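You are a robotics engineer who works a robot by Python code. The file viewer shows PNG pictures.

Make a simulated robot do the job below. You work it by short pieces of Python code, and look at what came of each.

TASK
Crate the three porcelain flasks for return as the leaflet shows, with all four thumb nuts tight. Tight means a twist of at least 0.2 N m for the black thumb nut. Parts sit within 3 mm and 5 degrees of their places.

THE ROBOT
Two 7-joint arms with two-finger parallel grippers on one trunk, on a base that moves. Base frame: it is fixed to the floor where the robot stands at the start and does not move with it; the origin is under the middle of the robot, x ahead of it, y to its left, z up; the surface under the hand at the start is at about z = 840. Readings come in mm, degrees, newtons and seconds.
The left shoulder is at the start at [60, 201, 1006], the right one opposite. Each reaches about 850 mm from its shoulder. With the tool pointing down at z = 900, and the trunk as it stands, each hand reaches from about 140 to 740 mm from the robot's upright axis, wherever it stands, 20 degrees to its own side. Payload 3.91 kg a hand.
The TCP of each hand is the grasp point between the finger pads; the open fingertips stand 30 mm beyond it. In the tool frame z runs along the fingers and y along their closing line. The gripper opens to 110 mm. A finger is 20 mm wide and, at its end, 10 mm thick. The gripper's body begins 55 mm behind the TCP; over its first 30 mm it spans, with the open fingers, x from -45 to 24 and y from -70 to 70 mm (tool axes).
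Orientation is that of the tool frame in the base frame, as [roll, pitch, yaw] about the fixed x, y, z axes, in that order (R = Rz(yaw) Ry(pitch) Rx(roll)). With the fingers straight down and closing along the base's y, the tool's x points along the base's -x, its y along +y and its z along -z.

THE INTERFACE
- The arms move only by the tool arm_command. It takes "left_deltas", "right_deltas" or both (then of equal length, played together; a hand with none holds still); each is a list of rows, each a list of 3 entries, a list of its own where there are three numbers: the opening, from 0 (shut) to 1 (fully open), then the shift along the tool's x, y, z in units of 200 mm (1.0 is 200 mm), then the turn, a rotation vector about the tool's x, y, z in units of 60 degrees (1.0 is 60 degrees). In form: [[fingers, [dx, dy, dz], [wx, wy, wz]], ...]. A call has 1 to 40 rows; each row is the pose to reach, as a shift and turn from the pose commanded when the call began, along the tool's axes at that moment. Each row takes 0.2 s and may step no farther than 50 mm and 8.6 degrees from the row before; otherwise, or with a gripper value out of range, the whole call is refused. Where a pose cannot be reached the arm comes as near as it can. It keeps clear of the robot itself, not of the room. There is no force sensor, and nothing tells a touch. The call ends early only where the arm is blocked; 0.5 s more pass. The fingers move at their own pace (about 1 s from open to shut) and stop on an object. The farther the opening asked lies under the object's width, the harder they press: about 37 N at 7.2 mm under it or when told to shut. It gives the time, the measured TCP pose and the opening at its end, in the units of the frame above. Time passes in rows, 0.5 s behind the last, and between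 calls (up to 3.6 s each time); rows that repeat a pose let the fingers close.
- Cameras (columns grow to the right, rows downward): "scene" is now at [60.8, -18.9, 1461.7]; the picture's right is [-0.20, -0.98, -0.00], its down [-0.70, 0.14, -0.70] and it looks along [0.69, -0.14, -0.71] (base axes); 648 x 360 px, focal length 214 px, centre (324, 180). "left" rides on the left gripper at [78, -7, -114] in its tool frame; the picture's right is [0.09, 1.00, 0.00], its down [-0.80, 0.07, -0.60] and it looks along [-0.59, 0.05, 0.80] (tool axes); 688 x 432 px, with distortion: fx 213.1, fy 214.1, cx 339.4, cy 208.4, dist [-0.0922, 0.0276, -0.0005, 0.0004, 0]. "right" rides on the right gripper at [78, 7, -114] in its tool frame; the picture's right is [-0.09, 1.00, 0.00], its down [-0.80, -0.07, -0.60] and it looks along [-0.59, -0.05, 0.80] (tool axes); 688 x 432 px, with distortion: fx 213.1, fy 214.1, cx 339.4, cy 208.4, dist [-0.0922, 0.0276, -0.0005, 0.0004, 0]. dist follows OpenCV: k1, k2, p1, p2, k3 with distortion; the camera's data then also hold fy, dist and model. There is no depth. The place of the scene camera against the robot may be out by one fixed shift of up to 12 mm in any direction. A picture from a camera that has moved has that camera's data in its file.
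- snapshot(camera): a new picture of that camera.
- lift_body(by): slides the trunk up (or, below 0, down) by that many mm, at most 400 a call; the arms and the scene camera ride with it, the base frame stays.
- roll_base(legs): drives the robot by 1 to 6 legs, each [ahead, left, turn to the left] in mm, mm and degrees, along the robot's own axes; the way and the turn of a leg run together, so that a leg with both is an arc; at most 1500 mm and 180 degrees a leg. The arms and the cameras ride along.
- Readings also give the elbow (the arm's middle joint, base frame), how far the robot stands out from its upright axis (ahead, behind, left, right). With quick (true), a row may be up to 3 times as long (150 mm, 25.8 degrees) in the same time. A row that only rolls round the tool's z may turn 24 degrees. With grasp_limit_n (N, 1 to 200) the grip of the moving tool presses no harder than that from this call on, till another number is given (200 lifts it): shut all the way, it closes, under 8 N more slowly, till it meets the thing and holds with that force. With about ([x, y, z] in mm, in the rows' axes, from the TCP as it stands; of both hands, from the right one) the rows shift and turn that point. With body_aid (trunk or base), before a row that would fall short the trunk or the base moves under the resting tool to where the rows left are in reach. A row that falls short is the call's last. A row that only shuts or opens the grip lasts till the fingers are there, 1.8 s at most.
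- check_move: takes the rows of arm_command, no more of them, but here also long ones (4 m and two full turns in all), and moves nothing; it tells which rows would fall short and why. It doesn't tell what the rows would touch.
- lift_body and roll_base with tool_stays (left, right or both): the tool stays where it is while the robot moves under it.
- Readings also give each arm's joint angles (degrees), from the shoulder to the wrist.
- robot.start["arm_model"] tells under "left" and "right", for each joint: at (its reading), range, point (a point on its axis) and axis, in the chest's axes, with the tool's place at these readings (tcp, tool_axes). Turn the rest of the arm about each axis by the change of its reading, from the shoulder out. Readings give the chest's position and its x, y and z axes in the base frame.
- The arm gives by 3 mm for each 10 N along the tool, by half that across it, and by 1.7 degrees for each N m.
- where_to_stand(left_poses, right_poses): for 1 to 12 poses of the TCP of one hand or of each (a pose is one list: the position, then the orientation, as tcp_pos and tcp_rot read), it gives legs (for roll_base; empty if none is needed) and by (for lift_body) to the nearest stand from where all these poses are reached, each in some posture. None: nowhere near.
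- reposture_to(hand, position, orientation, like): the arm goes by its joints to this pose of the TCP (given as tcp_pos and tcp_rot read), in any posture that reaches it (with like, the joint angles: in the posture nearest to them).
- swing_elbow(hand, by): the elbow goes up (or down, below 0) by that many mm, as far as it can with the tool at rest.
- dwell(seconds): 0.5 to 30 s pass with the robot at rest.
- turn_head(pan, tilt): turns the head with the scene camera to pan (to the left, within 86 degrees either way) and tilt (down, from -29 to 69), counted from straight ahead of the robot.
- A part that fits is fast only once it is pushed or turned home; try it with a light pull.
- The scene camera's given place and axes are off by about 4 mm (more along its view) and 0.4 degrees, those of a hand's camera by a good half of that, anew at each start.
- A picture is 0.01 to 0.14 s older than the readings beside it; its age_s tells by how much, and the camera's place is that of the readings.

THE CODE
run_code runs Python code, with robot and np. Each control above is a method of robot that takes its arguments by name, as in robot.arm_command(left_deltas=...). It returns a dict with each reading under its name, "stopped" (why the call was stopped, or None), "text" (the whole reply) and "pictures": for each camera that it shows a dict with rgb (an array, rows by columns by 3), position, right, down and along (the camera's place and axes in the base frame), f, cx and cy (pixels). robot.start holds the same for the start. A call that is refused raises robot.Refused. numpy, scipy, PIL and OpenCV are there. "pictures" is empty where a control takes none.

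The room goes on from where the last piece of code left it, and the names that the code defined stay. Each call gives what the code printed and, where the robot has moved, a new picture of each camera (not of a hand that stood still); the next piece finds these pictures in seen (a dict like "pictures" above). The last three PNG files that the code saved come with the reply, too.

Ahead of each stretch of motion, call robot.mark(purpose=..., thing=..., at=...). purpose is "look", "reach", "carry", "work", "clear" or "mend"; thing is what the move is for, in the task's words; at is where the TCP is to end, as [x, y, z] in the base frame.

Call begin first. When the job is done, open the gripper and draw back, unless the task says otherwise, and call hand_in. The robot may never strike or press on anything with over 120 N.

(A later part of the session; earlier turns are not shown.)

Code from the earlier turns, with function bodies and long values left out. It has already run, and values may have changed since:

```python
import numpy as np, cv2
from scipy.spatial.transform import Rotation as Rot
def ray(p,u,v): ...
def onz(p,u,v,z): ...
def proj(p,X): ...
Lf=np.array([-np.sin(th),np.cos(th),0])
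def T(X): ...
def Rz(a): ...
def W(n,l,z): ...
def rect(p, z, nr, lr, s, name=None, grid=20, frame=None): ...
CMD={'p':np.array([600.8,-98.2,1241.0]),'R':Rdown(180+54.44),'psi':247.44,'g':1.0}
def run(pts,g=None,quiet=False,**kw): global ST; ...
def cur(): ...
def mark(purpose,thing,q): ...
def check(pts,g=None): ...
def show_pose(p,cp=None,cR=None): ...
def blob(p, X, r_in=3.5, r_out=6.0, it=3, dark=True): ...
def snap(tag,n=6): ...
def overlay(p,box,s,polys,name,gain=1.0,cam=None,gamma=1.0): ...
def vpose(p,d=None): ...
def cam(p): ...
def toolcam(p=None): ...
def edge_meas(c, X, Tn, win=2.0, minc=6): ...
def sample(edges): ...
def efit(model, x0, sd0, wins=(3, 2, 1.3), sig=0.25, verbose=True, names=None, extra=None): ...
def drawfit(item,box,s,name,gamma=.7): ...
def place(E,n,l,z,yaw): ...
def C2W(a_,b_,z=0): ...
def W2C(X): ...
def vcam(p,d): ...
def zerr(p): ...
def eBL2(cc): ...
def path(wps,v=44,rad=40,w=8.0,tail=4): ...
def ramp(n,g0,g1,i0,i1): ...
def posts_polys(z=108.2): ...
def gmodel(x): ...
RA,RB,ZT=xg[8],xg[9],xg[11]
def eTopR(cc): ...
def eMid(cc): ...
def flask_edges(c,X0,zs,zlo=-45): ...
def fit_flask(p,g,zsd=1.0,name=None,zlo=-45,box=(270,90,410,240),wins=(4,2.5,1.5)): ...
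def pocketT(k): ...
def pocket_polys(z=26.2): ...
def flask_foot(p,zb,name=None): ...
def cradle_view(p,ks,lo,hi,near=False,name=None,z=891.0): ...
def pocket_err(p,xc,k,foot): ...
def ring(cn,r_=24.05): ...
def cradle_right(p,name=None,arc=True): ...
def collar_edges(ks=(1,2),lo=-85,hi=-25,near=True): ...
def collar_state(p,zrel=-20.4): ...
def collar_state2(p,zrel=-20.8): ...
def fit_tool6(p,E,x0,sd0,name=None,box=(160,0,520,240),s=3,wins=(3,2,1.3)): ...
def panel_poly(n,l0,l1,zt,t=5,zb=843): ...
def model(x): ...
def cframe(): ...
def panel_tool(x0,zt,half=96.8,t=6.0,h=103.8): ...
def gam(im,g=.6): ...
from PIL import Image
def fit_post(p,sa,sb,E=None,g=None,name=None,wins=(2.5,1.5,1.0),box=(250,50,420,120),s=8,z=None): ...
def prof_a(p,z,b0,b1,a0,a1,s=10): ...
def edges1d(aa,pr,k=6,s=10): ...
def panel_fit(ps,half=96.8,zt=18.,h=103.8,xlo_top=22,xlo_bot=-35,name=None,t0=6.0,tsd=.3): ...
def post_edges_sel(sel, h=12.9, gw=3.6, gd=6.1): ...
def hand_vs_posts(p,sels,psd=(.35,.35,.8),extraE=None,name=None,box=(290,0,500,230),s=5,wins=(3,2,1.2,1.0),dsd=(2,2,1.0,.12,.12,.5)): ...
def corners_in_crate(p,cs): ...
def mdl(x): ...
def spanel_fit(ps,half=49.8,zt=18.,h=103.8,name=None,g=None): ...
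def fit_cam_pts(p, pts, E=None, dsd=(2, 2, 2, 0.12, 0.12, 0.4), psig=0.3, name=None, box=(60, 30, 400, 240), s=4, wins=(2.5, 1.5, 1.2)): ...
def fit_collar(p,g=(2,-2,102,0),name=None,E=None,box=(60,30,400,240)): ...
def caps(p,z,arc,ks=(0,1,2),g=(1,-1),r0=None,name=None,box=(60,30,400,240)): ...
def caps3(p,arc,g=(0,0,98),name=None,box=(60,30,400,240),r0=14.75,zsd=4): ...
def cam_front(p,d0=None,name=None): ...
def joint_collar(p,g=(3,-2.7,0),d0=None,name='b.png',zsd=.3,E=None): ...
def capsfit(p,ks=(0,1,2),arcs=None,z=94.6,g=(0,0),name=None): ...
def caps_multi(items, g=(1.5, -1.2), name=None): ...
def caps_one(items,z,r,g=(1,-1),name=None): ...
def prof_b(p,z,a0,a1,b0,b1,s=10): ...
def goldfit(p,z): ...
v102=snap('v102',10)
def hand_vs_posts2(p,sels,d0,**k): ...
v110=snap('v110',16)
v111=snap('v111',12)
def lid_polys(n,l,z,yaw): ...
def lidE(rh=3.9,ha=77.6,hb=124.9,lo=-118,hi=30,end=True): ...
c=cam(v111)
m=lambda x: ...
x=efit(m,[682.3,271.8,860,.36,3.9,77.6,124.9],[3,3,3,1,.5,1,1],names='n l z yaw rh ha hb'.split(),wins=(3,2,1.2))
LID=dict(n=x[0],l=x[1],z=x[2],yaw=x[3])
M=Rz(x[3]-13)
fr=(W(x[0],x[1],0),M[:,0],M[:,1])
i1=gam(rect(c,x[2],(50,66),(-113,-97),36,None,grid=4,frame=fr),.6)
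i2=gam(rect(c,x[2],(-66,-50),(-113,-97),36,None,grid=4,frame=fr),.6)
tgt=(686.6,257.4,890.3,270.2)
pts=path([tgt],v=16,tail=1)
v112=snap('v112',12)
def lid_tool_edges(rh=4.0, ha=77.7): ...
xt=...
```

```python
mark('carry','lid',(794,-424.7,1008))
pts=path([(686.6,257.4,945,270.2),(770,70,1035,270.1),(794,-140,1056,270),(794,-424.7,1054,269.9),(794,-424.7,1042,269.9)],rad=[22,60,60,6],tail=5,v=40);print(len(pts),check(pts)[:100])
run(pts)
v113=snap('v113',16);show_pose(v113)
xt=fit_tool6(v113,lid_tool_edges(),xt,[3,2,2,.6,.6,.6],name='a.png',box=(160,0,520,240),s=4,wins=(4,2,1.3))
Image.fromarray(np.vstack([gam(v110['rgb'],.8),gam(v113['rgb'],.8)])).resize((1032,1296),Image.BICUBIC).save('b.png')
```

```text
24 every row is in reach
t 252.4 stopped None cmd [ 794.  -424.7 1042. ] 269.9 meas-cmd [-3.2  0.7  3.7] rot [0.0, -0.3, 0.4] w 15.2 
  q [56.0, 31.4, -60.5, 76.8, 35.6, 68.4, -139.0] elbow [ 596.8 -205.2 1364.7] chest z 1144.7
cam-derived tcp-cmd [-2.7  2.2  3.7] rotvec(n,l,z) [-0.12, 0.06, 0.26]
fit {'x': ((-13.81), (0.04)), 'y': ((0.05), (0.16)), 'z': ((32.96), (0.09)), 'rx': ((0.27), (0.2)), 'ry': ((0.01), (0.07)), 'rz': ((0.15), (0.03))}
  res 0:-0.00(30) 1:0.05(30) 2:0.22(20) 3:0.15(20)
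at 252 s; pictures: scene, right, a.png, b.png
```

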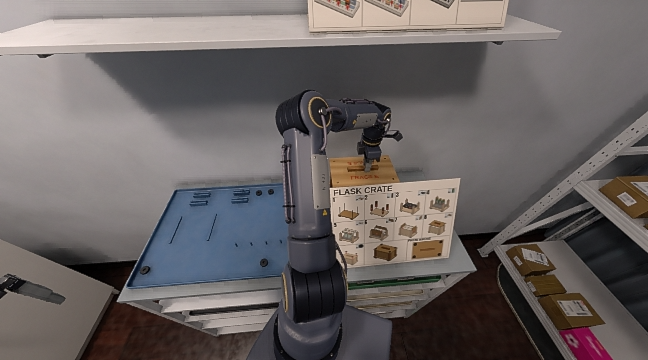

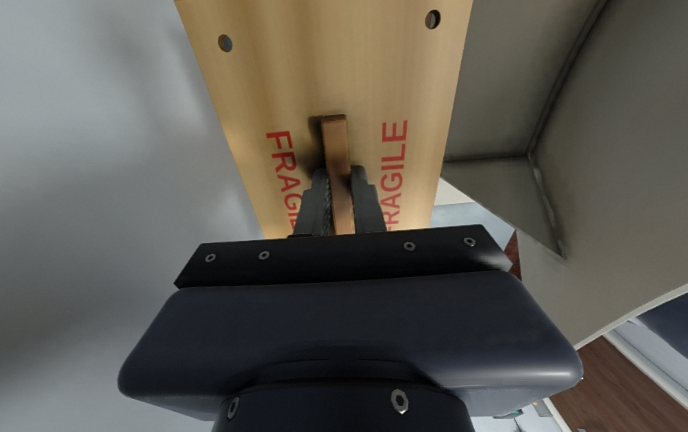

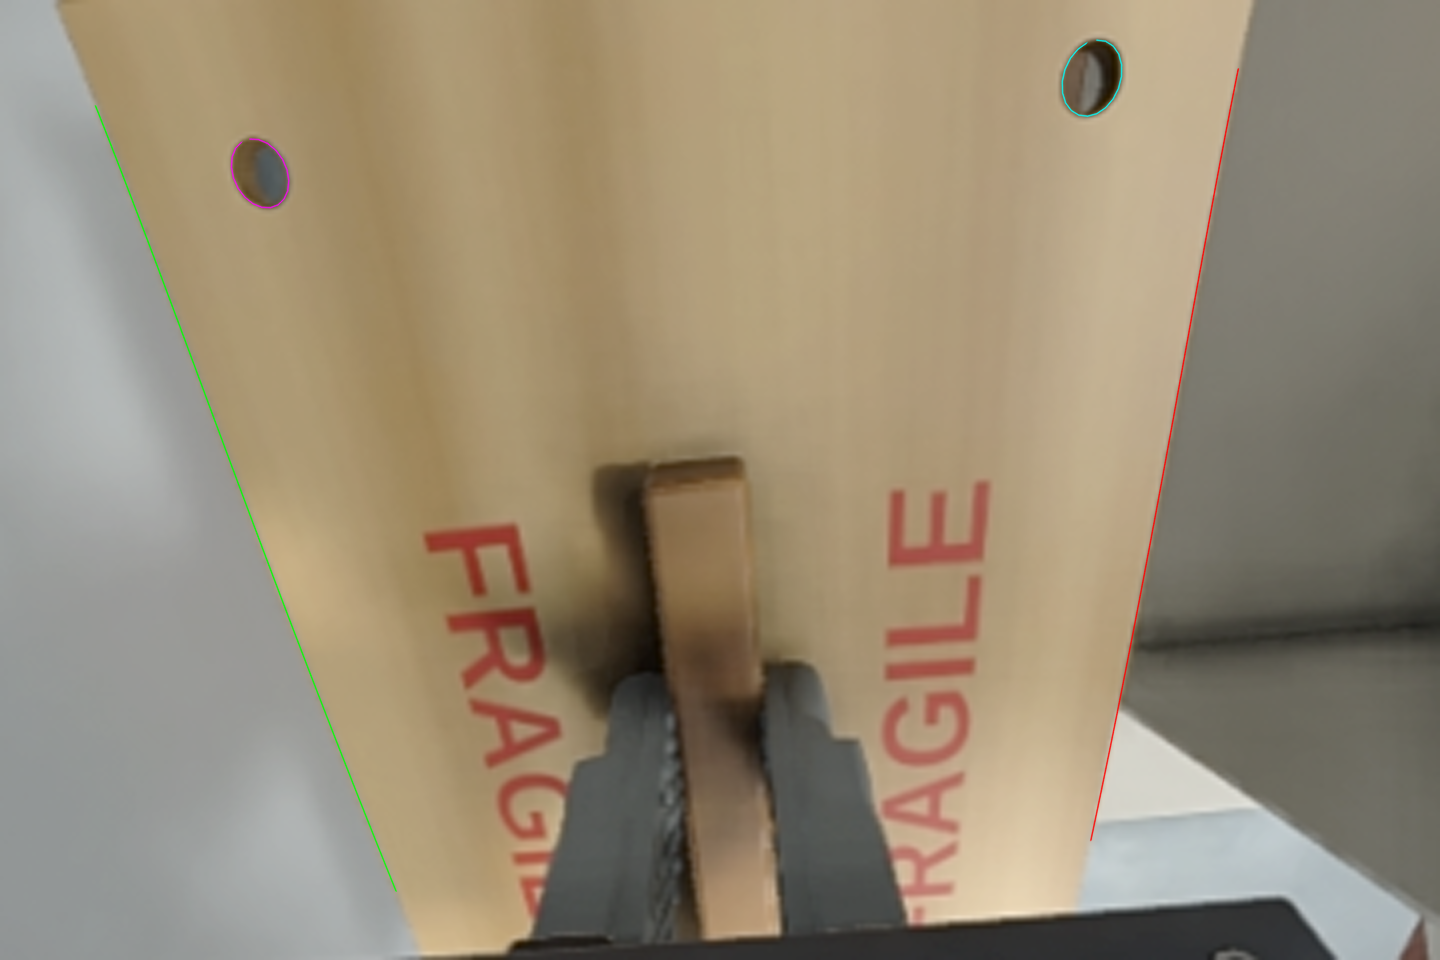

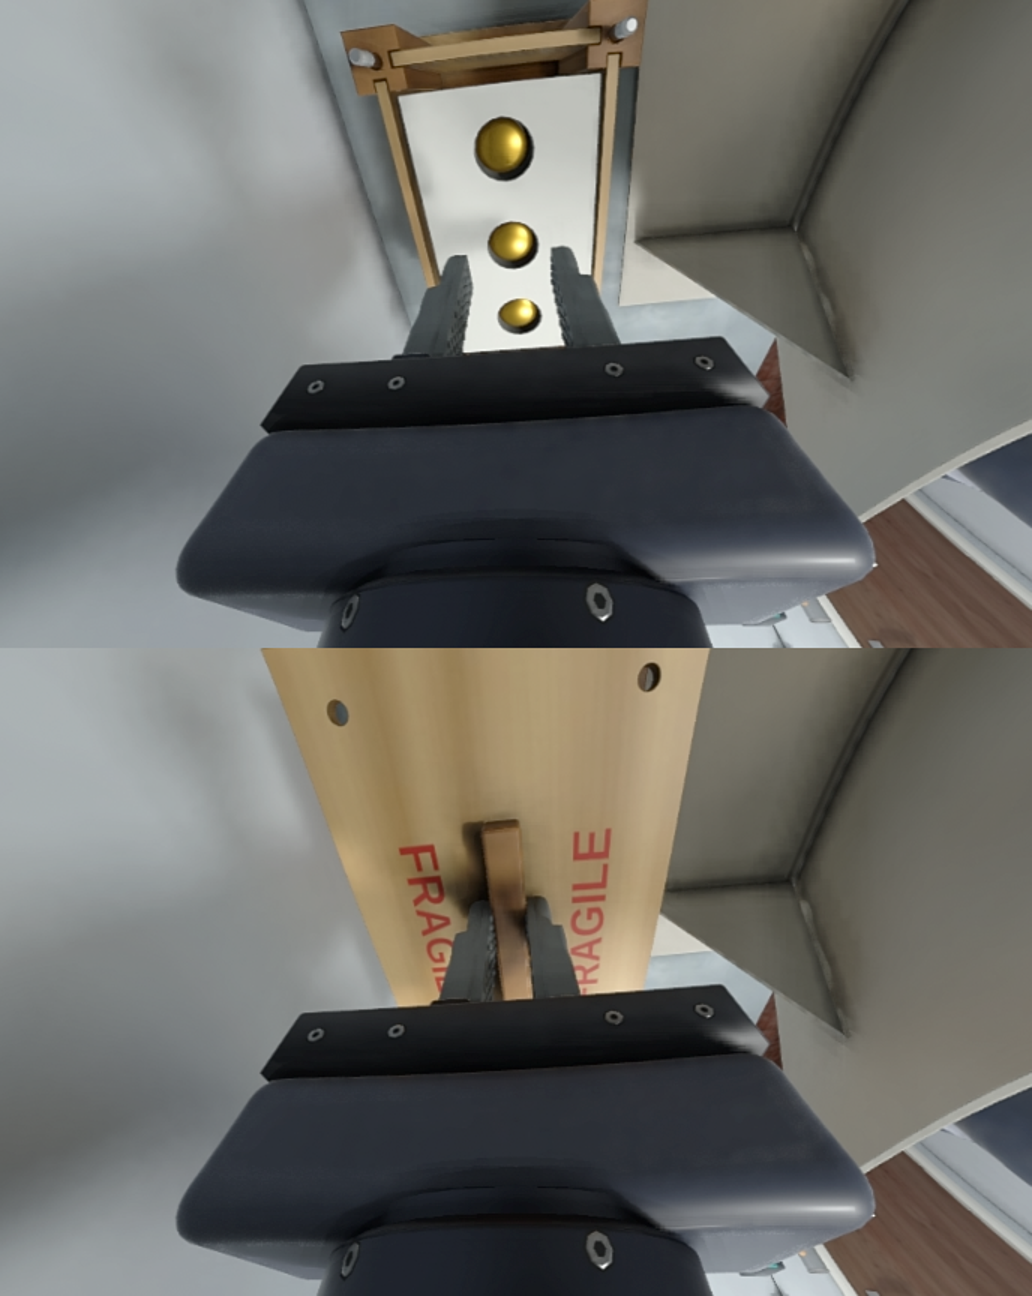

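```python
im=gam(v110['rgb'],.7)[140:432,420:688];im=cv2.resize(im,None,fx=4,fy=4,interpolation=cv2.INTER_CUBIC)
for u in range(420,688,20):
    cv2.putText(im,str(u),((u-420)*4,12),0,.4,(255,255,0),1)
    for v in range(140,432,20): cv2.drawMarker(im,((u-420)*4+1,(v-140)*4+1),(255,255,0),cv2.MARKER_CROSS,5,1)
for v in range(140,432,20): cv2.putText(im,str(v),(2,(v-140)*4+4),0,.4,(255,255,0),1)
Image.fromarray(im).save('a.png')
c=cam(v110);print(T(onz(c,424,161,843)),T(onz(c,414,204,843)),T(onz(c,529,152,843)),T(onz(c,620,322,1100)),T(onz(c,680,288,1100)),T(c['position']))
```

```text
[ 659.8 -343.2  843. ] [ 666.6 -258.8  843. ] [ 485.  -346.5  843. ] [ 615.4 -343.1 1100. ] [ 620.  -384.6 1100. ] [ 784.1 -494.5 1159.6]
at 252 s; pictures: a.png
```

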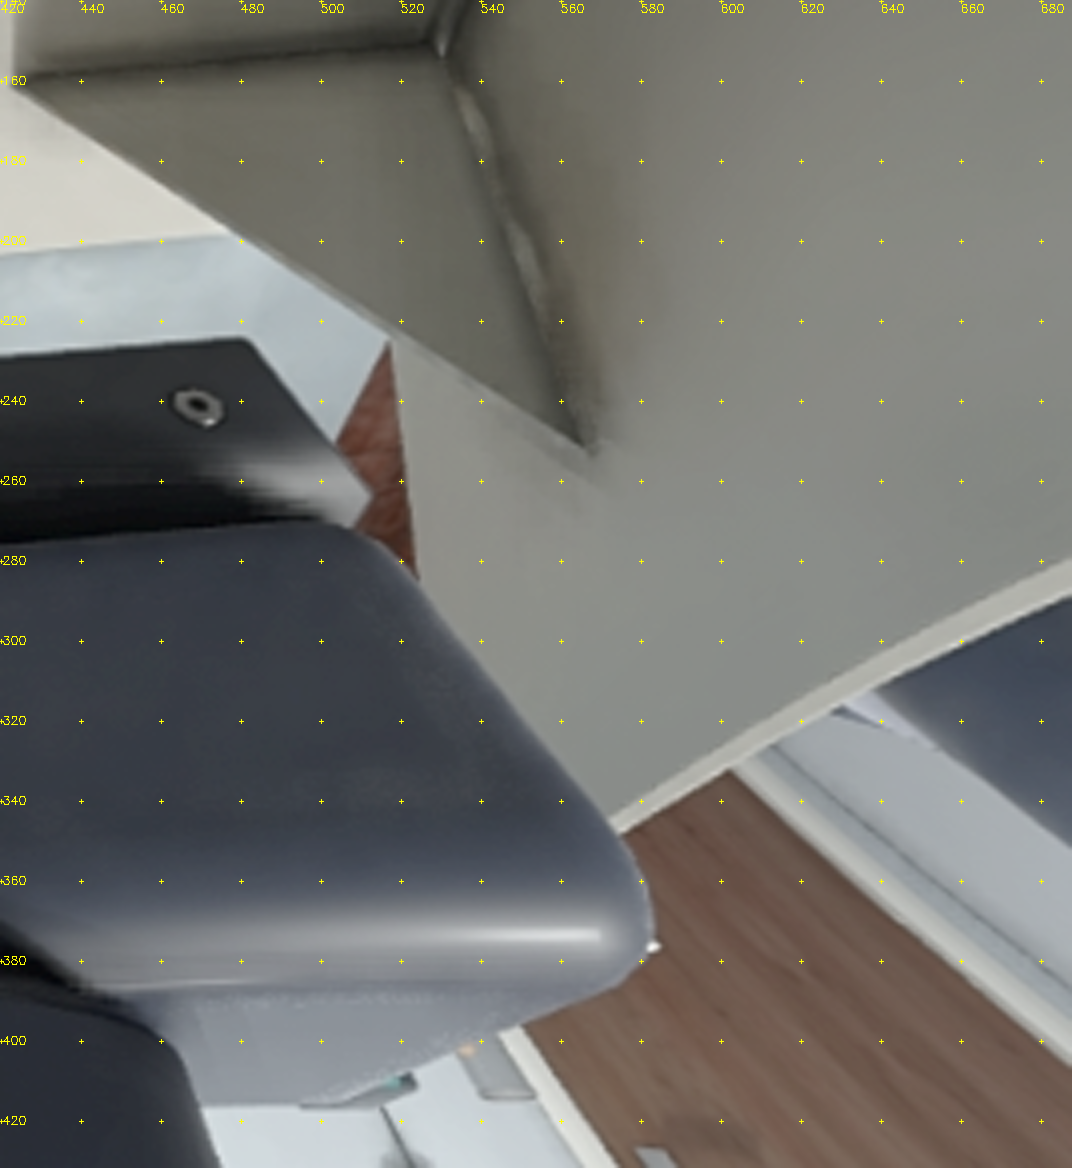

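```python
def ref_edges(p,specs):
    c=cam(p);Xs=[];Ts=[];Is=[]
    for i,(a,b,n,kind,val) in enumerate(specs):
        def bp(u,v):
            o,d=ray(c,u,v)
            if kind=='z': return o+d*(val-o[2])/d[2]
            if kind=='l': return o+d*(val-o@Lf)/(d@Lf)
            return o+d*val
        A,B=bp(*a),bp(*b);X=np.linspace(A,B,n);Tn=np.tile((B-A)/np.linalg.norm(B-A),(n,1))
        if kind=='d': Tn=Tn*10
        for w in(2.5,1.2):
            m,nn,ok=edge_meas(c,X,Tn,w);X=np.array([bp(*u) if k else x for u,k,x in zip(m,ok,X)])
        Xs.append(X[ok]);Ts.append(Tn[ok]);Is.append(np.full(ok.sum(),i))
    return np.vstack(Xs),np.vstack(Ts),np.concatenate(Is)
specs=[((439,202.3),(470,199),14,'z',843),((447,176.5),(510,218.5),26,'l',-343),((517.5,231),(523.3,276),20,'l',-259),((514.5,230),(506,247),10,'z',840),
       ((579,346.5),(598,334),10,'z',1100),((648,309),(683,291),14,'z',1100),((607,336.5),(683,402),20,'d',2000),((553,401),(571,427),10,'d',2000)]
REF=ref_edges(v110,specs)
def hand_by_ref(p,name=None,d0=None):
    d0=v110['d'].copy() if d0 is None else d0
    m=lambda x:[(vcam(p,x),*REF)]
    x=efit(m,d0,(.8,.8,.8,.1,.1,.12),wins=(3,1.5,1.2),sig=.2,names='dx dy dz rx ry rz'.split());p['d']=x
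    if name: drawfit(m(x)[0],(420,140,688,432),3,name)
    print('tcp in crate',np.round(W2C(vpose(p)[0]),2).tolist(),'tcp-cmd',T(vpose(p)[0]-CMD['p']))
def lid_holes(p,xt):
    p_,R_=vpose(p);Rp=Rot.from_rotvec(np.radians(xt[3:])).as_matrix();out=[]
    for sx,sy in[(1,1),(1,-1),(-1,1),(-1,-1)]:
        X=W2C(p_+R_@(Rp@np.array([sx*RB,sy*RA,8.])+xt[:3]));out.append(X-[-sy*RA,-sx*RB,ZT])
    print('hole - rod tip (a,b,z): FR BR FL BL',np.round(out,2).tolist());return np.array(out)
def holes_pic(p,name):
    c=cam(p);ims=[]
    for sa,box in[(1,(210,28,240,58)),(-1,(418,4,448,34))]:
        pl=[[C2W(sa*RA+r*np.cos(a),-RB+r*np.sin(a),z) for a in np.linspace(0,6.29,19)] for r,z in[(1.95,ZT),(3,ZT-1.5)]]+[posts_polys(105)[0 if sa<0 else 2]]
        ims.append(np.vstack([overlay(p,box,20,[],None,gamma=.7),overlay(p,box,20,pl,None,cam=c,gamma=.7)]))
    Image.fromarray(np.hstack(ims)).save(name)
hand_by_ref(v113,'a.png');lid_holes(v113,xt);holes_pic(v113,'b.png')
```

```text
fit {'dx': ((-0.38), (0.23)), 'dy': ((1.45), (0.29)), 'dz': ((-0.66), (0.07)), 'rx': ((0.09), (0.03)), 'ry': ((-0.03), (0.04)), 'rz': ((-0.04), (0.01))}
  res 0:-0.08(14) 1:0.02(26) 2:0.01(20) 3:-0.02(10) 4:-0.00(10) 5:0.01(14) 6:0.06(20) 7:-0.07(10)
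tcp in crate [-0.31, -15.36, 180.01] tcp-cmd [-3.6  2.8  3.1]
hole - rod tip (a,b,z): FR BR FL BL [[-0.02, -1.86, 10.73], [-0.03, -1.42, 11.23], [-0.83, -1.86, 10.24], [-0.83, -1.42, 10.74]]
at 252 s; pictures: a.png, b.png
```

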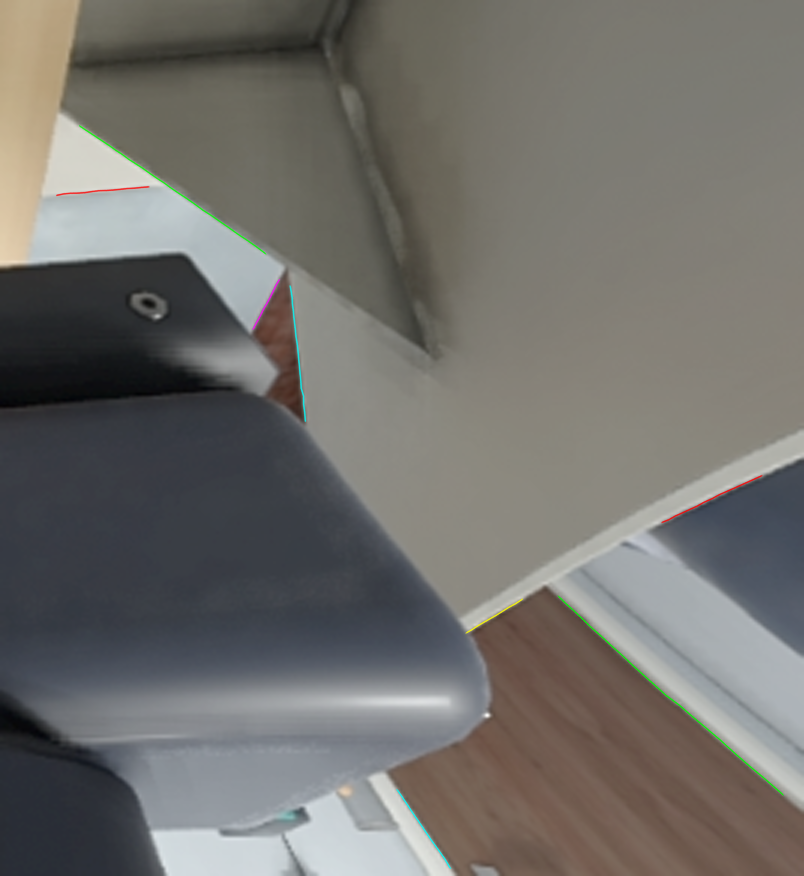

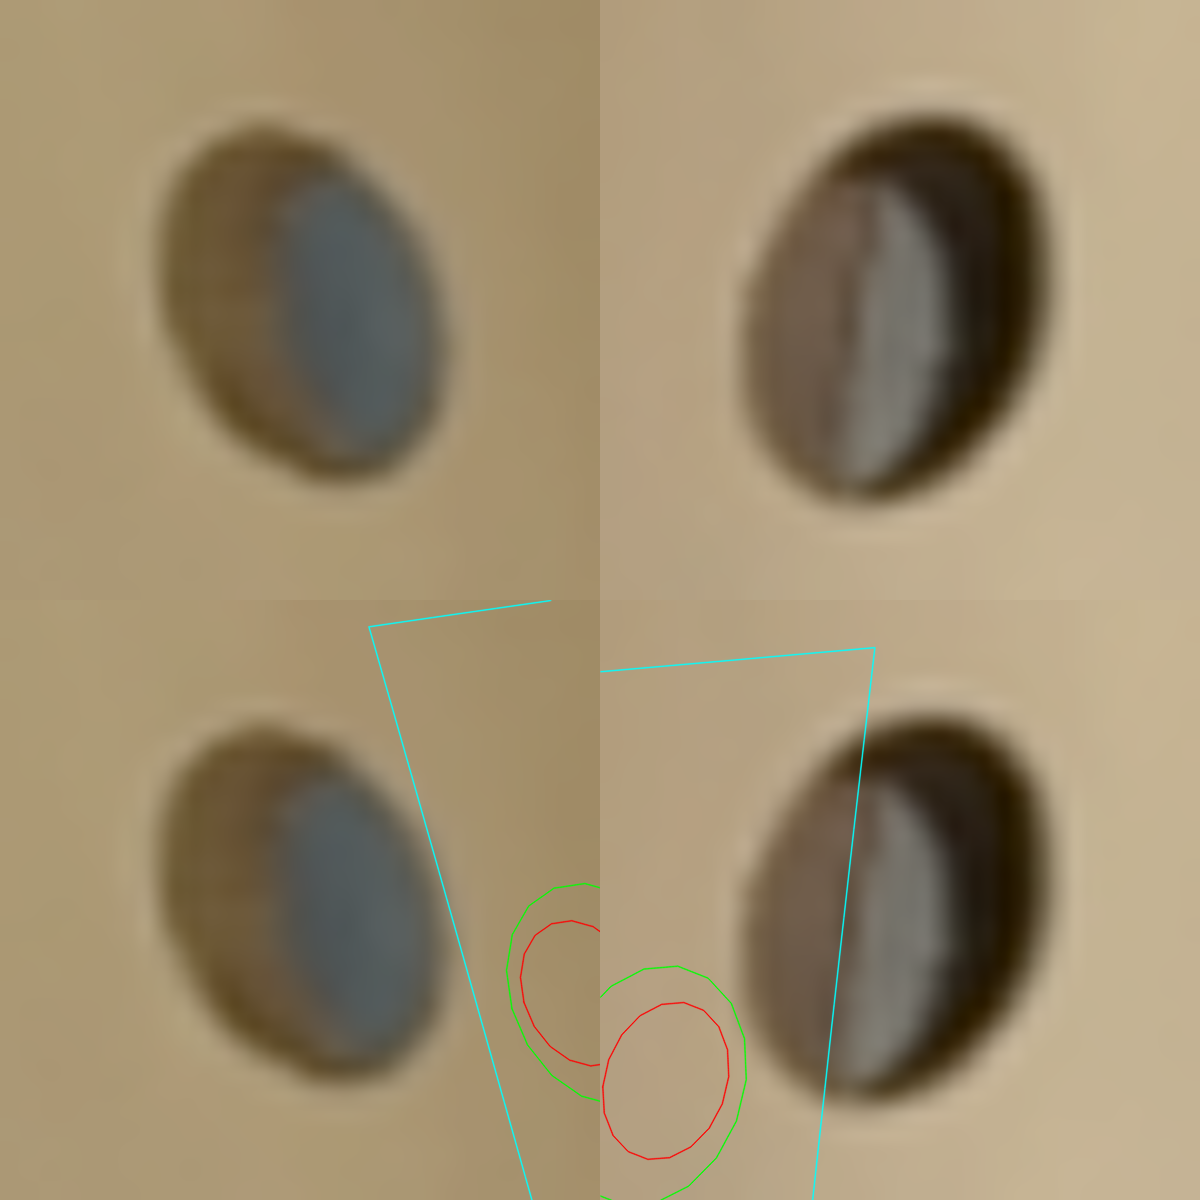

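```python
q=cur()
run(path([(q[0]+.6,q[1]+1.6,q[2]-8.3,q[3]-.15)],v=6,tail=1))
v114=snap('v114',16)
hand_by_ref(v114,d0=v113['d'].copy());lid_holes(v114,xt);holes_pic(v114,'b.png')
```

```text
t 253.3 stopped None cmd [ 794.6 -423.1 1033.7] 269.75 meas-cmd [-3.3  3.   5.3] rot [0.0, -0.2, 0.55] w 15.2 
  q [56.2, 32.0, -60.0, 77.3, 36.0, 67.5, -139.1] elbow [ 598.4 -202.5 1362.6] chest z 1144.7
fit {'dx': ((-1.26), (0.21)), 'dy': ((0.89), (0.27)), 'dz': ((-2.17), (0.07)), 'rx': ((0.06), (0.04)), 'ry': ((0.08), (0.04)), 'rz': ((-0.04), (0.01))}
  res 0:-0.13(14) 1:0.04(26) 2:-0.05(20) 3:-0.04(10) 4:-0.00(10) 5:0.00(6) 6:0.04(18) 7:0.04(9)
tcp in crate [-0.67, -12.66, 171.73] tcp-cmd [-4.6  3.9  3.1]
hole - rod tip (a,b,z): FR BR FL BL [[-0.36, 0.79, 2.54], [-0.36, 1.32, 2.9], [-1.32, 0.79, 1.99], [-1.32, 1.32, 2.35]]
at 253 s; pictures: scene, right, b.png
```

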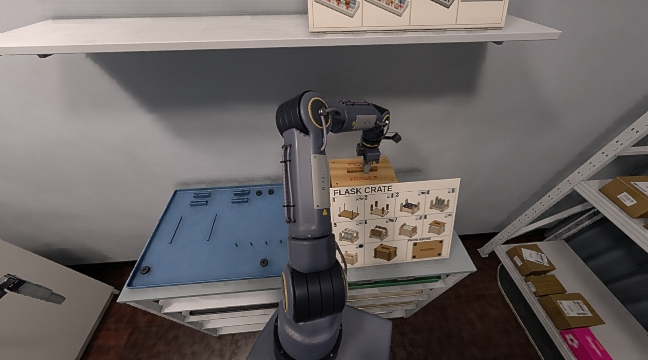

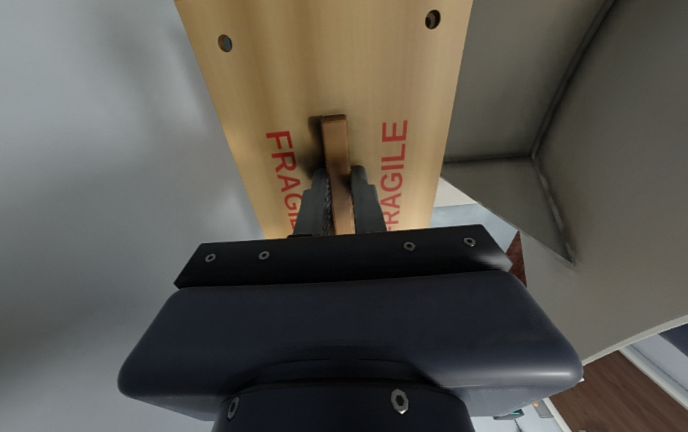

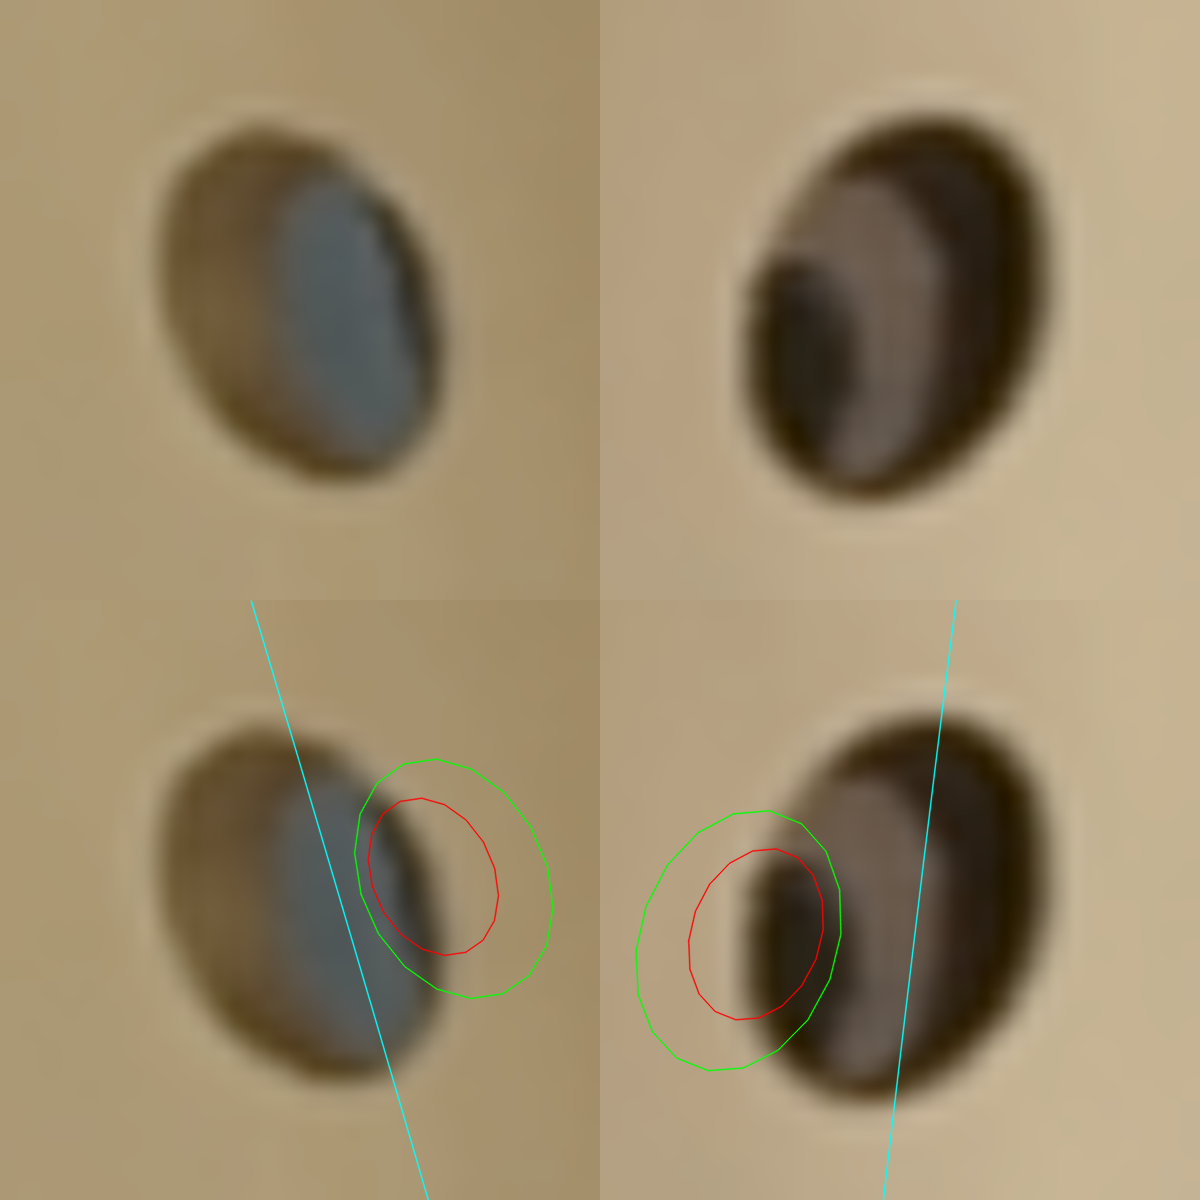

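```python
q=cur()
run([q+np.array(d) for d in[(.4,-.3,-1.5,-.15),(.4,-.3,-4,-.15),(.4,-.3,-6.5,-.15),(.4,-.3,-8.5,-.15)]])
v115=snap('v115',16)
hand_by_ref(v115,d0=v110['d'].copy())
xt2=fit_tool6(v115,lid_tool_edges()[:2]+[('c',(RB,RA,0),4,0,360,20),('c',(RB,-RA,0),4,0,360,20)],xt,[2,1,1,.6,.6,.6],name=None,wins=(2,1.3))
lid_holes(v115,xt);holes_pic(v115,'b.png')
```

```text
t 254.6 stopped None cmd [ 795.  -423.4 1025.2] 269.6 meas-cmd [-4.4  1.4  4.2] rot [0.0, -0.2, 0.3] w 15.2 
  q [56.6, 32.8, -59.5, 77.6, 36.5, 66.5, -138.9] elbow [ 599.5 -202.7 1356.6] chest z 1144.7
fit {'dx': ((-1.15), (0.23)), 'dy': ((3.24), (0.32)), 'dz': ((-1.92), (0.09)), 'rx': ((0.04), (0.06)), 'ry': ((0.15), (0.04)), 'rz': ((-0.05), (0.01))}
  res 0:-0.10(14) 1:0.06(26) 2:-0.10(20) 3:-0.06(10) 4:-0.01(10) 5:- 6:-0.06(9) 7:0.07(8)
tcp in crate [-0.9, -12.25, 162.91] tcp-cmd [-5.2  4.6  2.8]
fit {'x': ((-13.79), (0.03)), 'y': ((0.1), (0.13)), 'z': ((32.85), (0.09)), 'rx': ((0.38), (0.17)), 'ry': ((-0.09), (0.06)), 'rz': ((0.04), (0.03))}
  res 0:-0.00(30) 1:0.05(30) 2:0.21(20) 3:0.05(20)
hole - rod tip (a,b,z): FR BR FL BL [[-1.4, 1.6, -6.05], [-1.4, 1.2, -5.87], [-0.66, 1.6, -6.91], [-0.66, 1.19, -6.74]]
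at 255 s; pictures: scene, right, b.png
```

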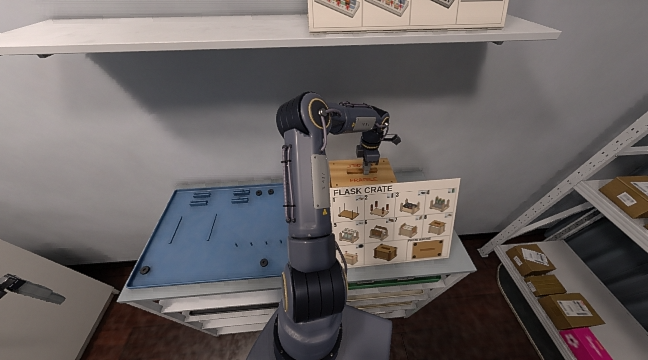

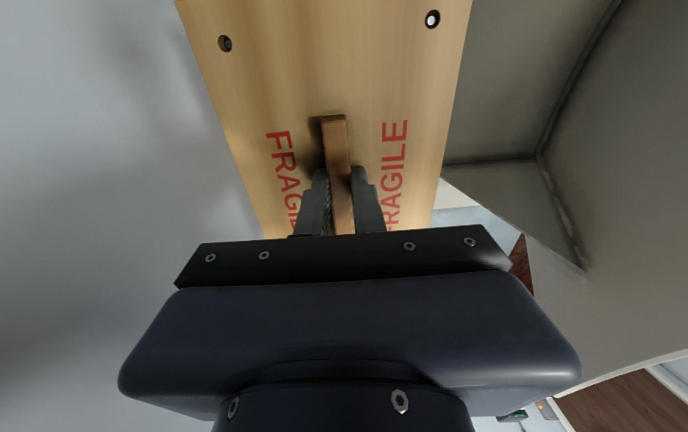

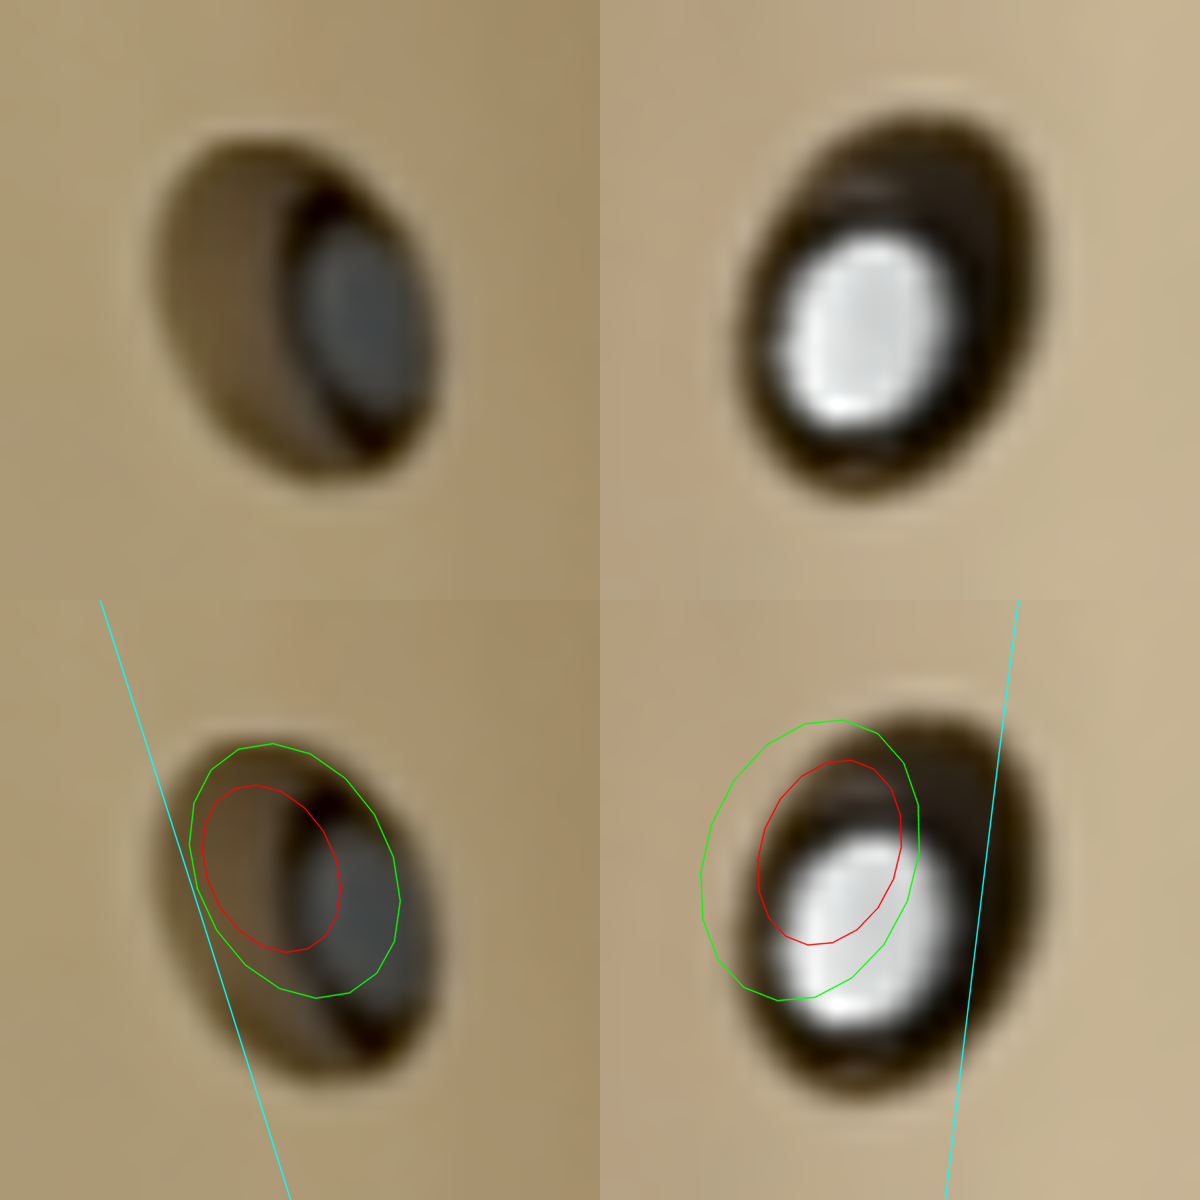

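```python
q=cur()
run(path([(q[0]-.2,q[1]-.2,q[2]-19,q[3]+.1)],v=8,tail=1))
v116=snap('v116',12);print(zerr(v116),T(vpose(v116)[0]))
xt2=fit_tool6(v116,lid_tool_edges()[:2],xt,[.1,1,1,.6,.6,.6],name=None,wins=(2,1.3))
c=toolcam(v116)
def tips_tool(p,g=(-13.8,0,25)):
    X,Tn,ID=sample([('c',(RB,RA,0),1.95,0,360,16),('c',(RB,-RA,0),1.95,0,360,16)])
    m=lambda x:[(toolcam(p),X@Rz(x[3]).T+x[:3],Tn,ID)]
    x=efit(m,np.r_[g,0],[1.5,1.5,3,.3],names='x y z rz'.split(),wins=(4,2.5,1.5,1.2));drawfit(m(x)[0],(190,0,470,80),5,'a.png',gamma=1);return x
tp=tips_tool(v116,g=(-13.8,.3,18.5))
```

```text
t 255.7 stopped None cmd [ 794.8 -423.6 1006.2] 269.7 meas-cmd [-4.9  3.3  4.1] rot [0.0, -0.1, 0.3] w 15.2 
  q [57.3, 34.7, -59.1, 78.7, 38.9, 64.7, -140.5] elbow [ 609.4 -202.  1349.4] chest z 1144.9
5.13994258333787 [ 790.3 -420.4 1011.3]
fit {'x': ((-13.81), (0.1)), 'y': ((0.07), (0.39)), 'z': ((32.97), (0.1)), 'rx': ((0.26), (0.55)), 'ry': ((-0.15), (0.07)), 'rz': ((0.02), (0.04))}
  res 0:-0.02(30) 1:0.03(30)
fit {'x': ((-13.68), (0.05)), 'y': ((-0.76), (0.08)), 'z': ((17.72), (0.11)), 'rz': ((-0.17), (0.04))}
  res 0:0.14(16) 1:0.26(15)
at 256 s; pictures: scene, right, a.png
```

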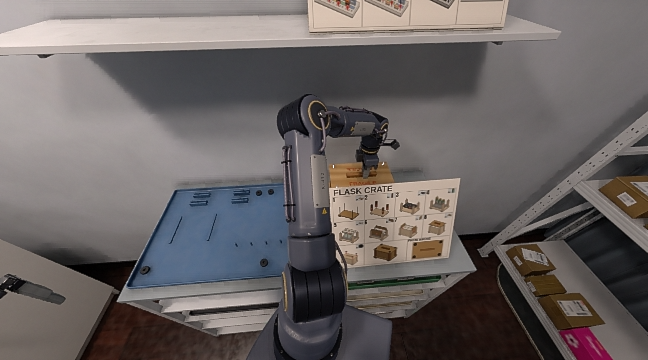

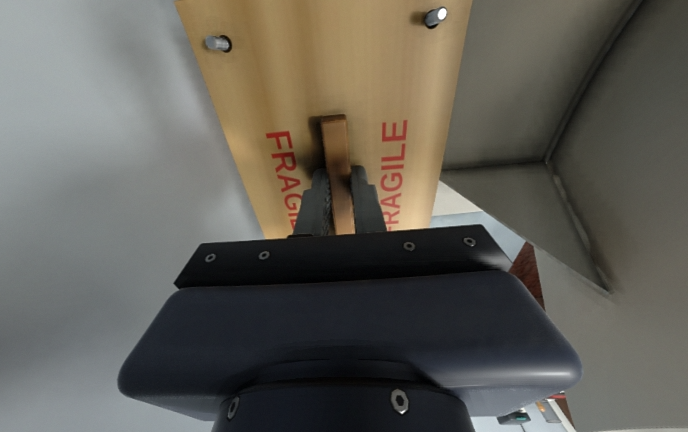

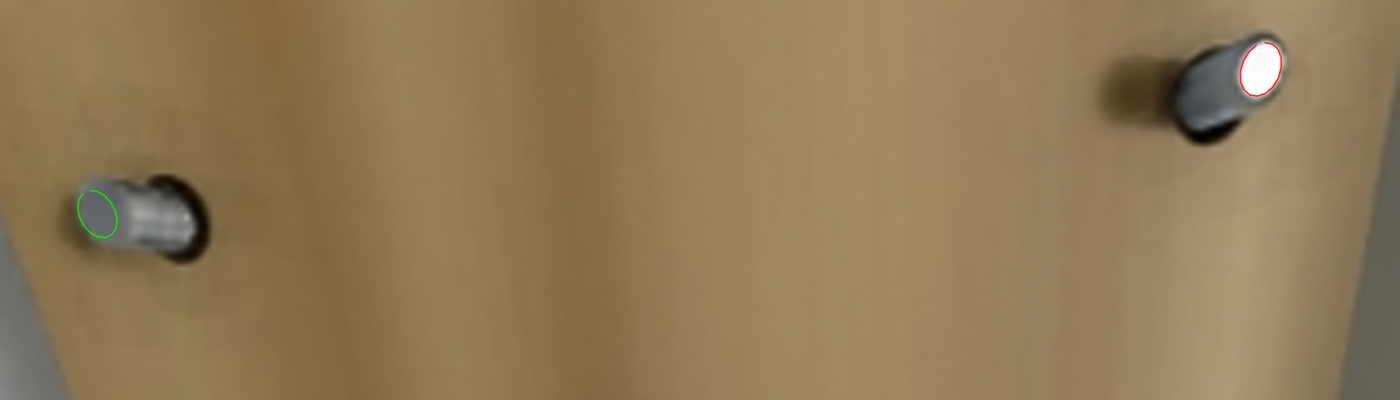

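```python
q=cur();mark('clear','lid',(q[0],q[1],1046))
run([q],g=.3,quiet=True)
v117=snap('v117',8);xt3=fit_tool6(v117,lid_tool_edges()[:2],xt,[.1,1,1,.6,.6,.6],name=None,wins=(2,1.3));tp=tips_tool(v117,g=(-13.8,-.7,17.7))
mark('reach','thumb nut',(846.5,-20.5,873))
pts=path([(q[0],q[1],1050,270),(805,-270,1050,270),(846,-60,950,270),(846.5,-20.5,905,270)],rad=[22,50,30],tail=4);print(len(pts),check(pts)[:100])
run(pts,g=ramp(len(pts),.3,.38,3,8))
v118=snap('v118',12)
overlay(v118,(260,100,420,240),7,[[W(843.4+13.5*np.cos(a),-18.4+13.5*np.sin(a),857.4) for a in np.linspace(0,6.29,25)]],'a.png',cam=cam(v118),gamma=.6)
```

```text
fit {'x': ((-13.81), (0.1)), 'y': ((0.13), (0.4)), 'z': ((31.95), (0.1)), 'rx': ((0.27), (0.55)), 'ry': ((-0.13), (0.07)), 'rz': ((-0.0), (0.04))}
  res 0:0.01(30) 1:-0.01(30)
fit {'x': ((-14.25), (0.05)), 'y': ((-0.56), (0.09)), 'z': ((16.62), (0.11)), 'rz': ((0.1), (0.05))}
  res 0:0.24(16) 1:0.55(13)
15 every row is in reach
t 259.8 stopped None cmd [846.5 -20.5 905. ] 270.0 meas-cmd [-4.8  3.7  3.1] rot [0.0, -0.4, 0.3] w 41.5 
  q [17.7, 57.6, -57.1, 70.1, 39.5, 56.5, -92.2] elbow [ 579.2  -10.5 1285.6] chest z 1145.3
at 260 s; pictures: scene, right, a.png
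```

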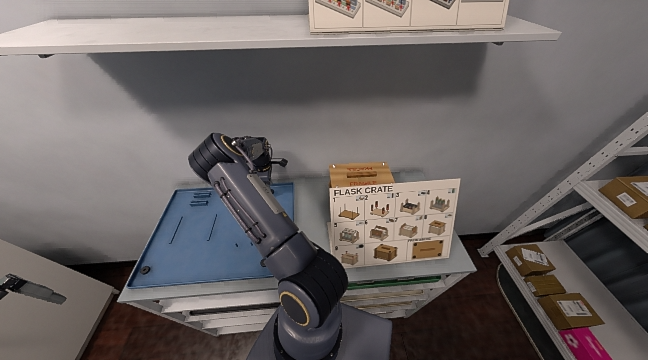

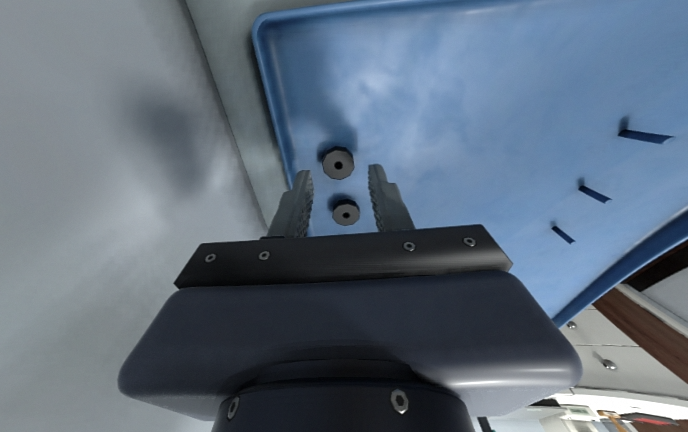

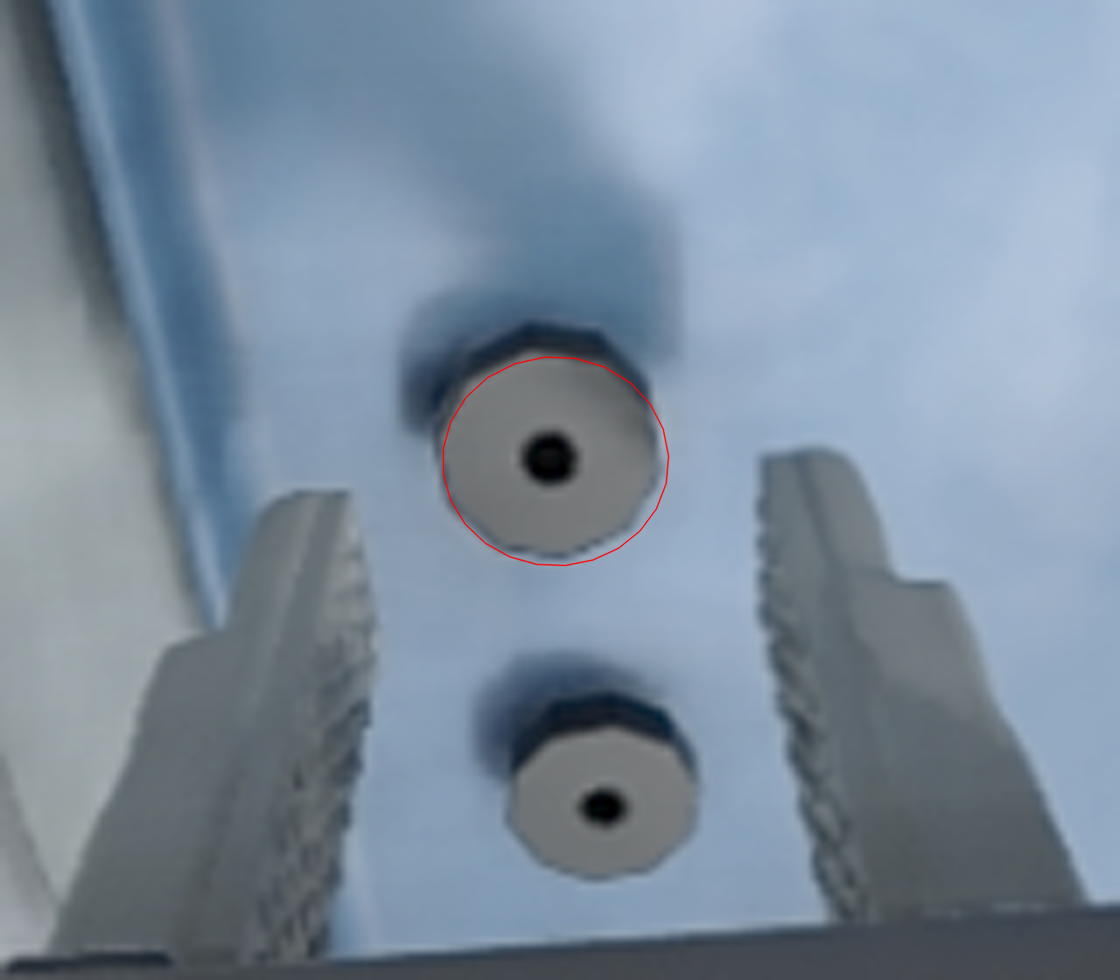

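```python
def nutE(R,ph,rh=3.3,z=0,ks=range(12),hole=True):
    V=lambda k:np.array([R*np.cos(np.radians(ph+30*k)),R*np.sin(np.radians(ph+30*k)),z])
    return [('s',V(k)*.8+V(k+1)*.2,V(k)*.2+V(k+1)*.8,4) for k in ks]+([('c',(0,0,z),rh,0,360,16)] if hole else [])
def nut_fit(p,g,z=857.4,name=None,zsd=.01,box=(300,130,380,235)):
    c=cam(p);best=None
    # centre by the hole first
    m0=lambda x:[(c,*place([('c',(0,0,0),3.3,0,360,16),('c',(0,0,0),13.1,-80,80,16)],x[0],x[1],z,90))]
    q,_=blob(p|{k:c[k] for k in('position','right','down','along')},W(g[0],g[1],z),r_out=7.5,it=5);g=T(onz(c,*q,z))[:2]
    for ph in(0,7.5,15,22.5):
        m=lambda x:[(c,*place(nutE(x[3],x[4],x[5]),x[0],x[1],x[2],0))]
        x=efit(m,[g[0],g[1],z,13.4,ph,3.3],[1,1,zsd,.6,10,.4],wins=(1.5,1.2,1),verbose=False)
        X,Tn,ID=m(x)[0][1:];mm,nn,ok=edge_meas(c,X,Tn,1.);r=np.sqrt(np.mean((((proj(c,X)-mm)*nn).sum(1)[ok])**2))
        if best is None or r<best[0]: best=(r,x,m)
    r,x,m=best;print('nut n,l,z,R,vertex angle,rh',np.round(x,2).tolist(),'rms',round(r,2),'flat normals at psi',np.round((x[4]+15)%30+np.array([240,270,300]),1))
    if name: drawfit(m(x)[0],box,9,name,gamma=.6)
    return x
xn=nut_fit(v118,(844,-19),name='a.png');xn3=nut_fit(v118,(841,35))
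print(T(vpose(v118)[0]),T(vpose(v118)[0]-CMD['p']))
c=cam(v118)
Image.fromarray(np.hstack([gam(rect(c,857.4,(g[0]-22,g[0]+22),(g[1]-22,g[1]+22),14,None,grid=10),.5) for g in(xn,xn3)])).save('b.png');print(T(c['position']))
```

```text
nut n,l,z,R,vertex angle,rh [844.09, -19.12, 857.4, 13.58, 22.3, 3.47] rms 0.28 flat normals at psi [247.3 277.3 307.3]
nut n,l,z,R,vertex angle,rh [841.25, 33.52, 857.4, 13.7, 13.42, 3.37] rms 0.23 flat normals at psi [268.4 298.4 328.4]
[842.6 -16.9 907.4] [-3.9  3.6  2.4]
[ 836.5  -94.  1021.6]
at 260 s; pictures: a.png, b.png
```

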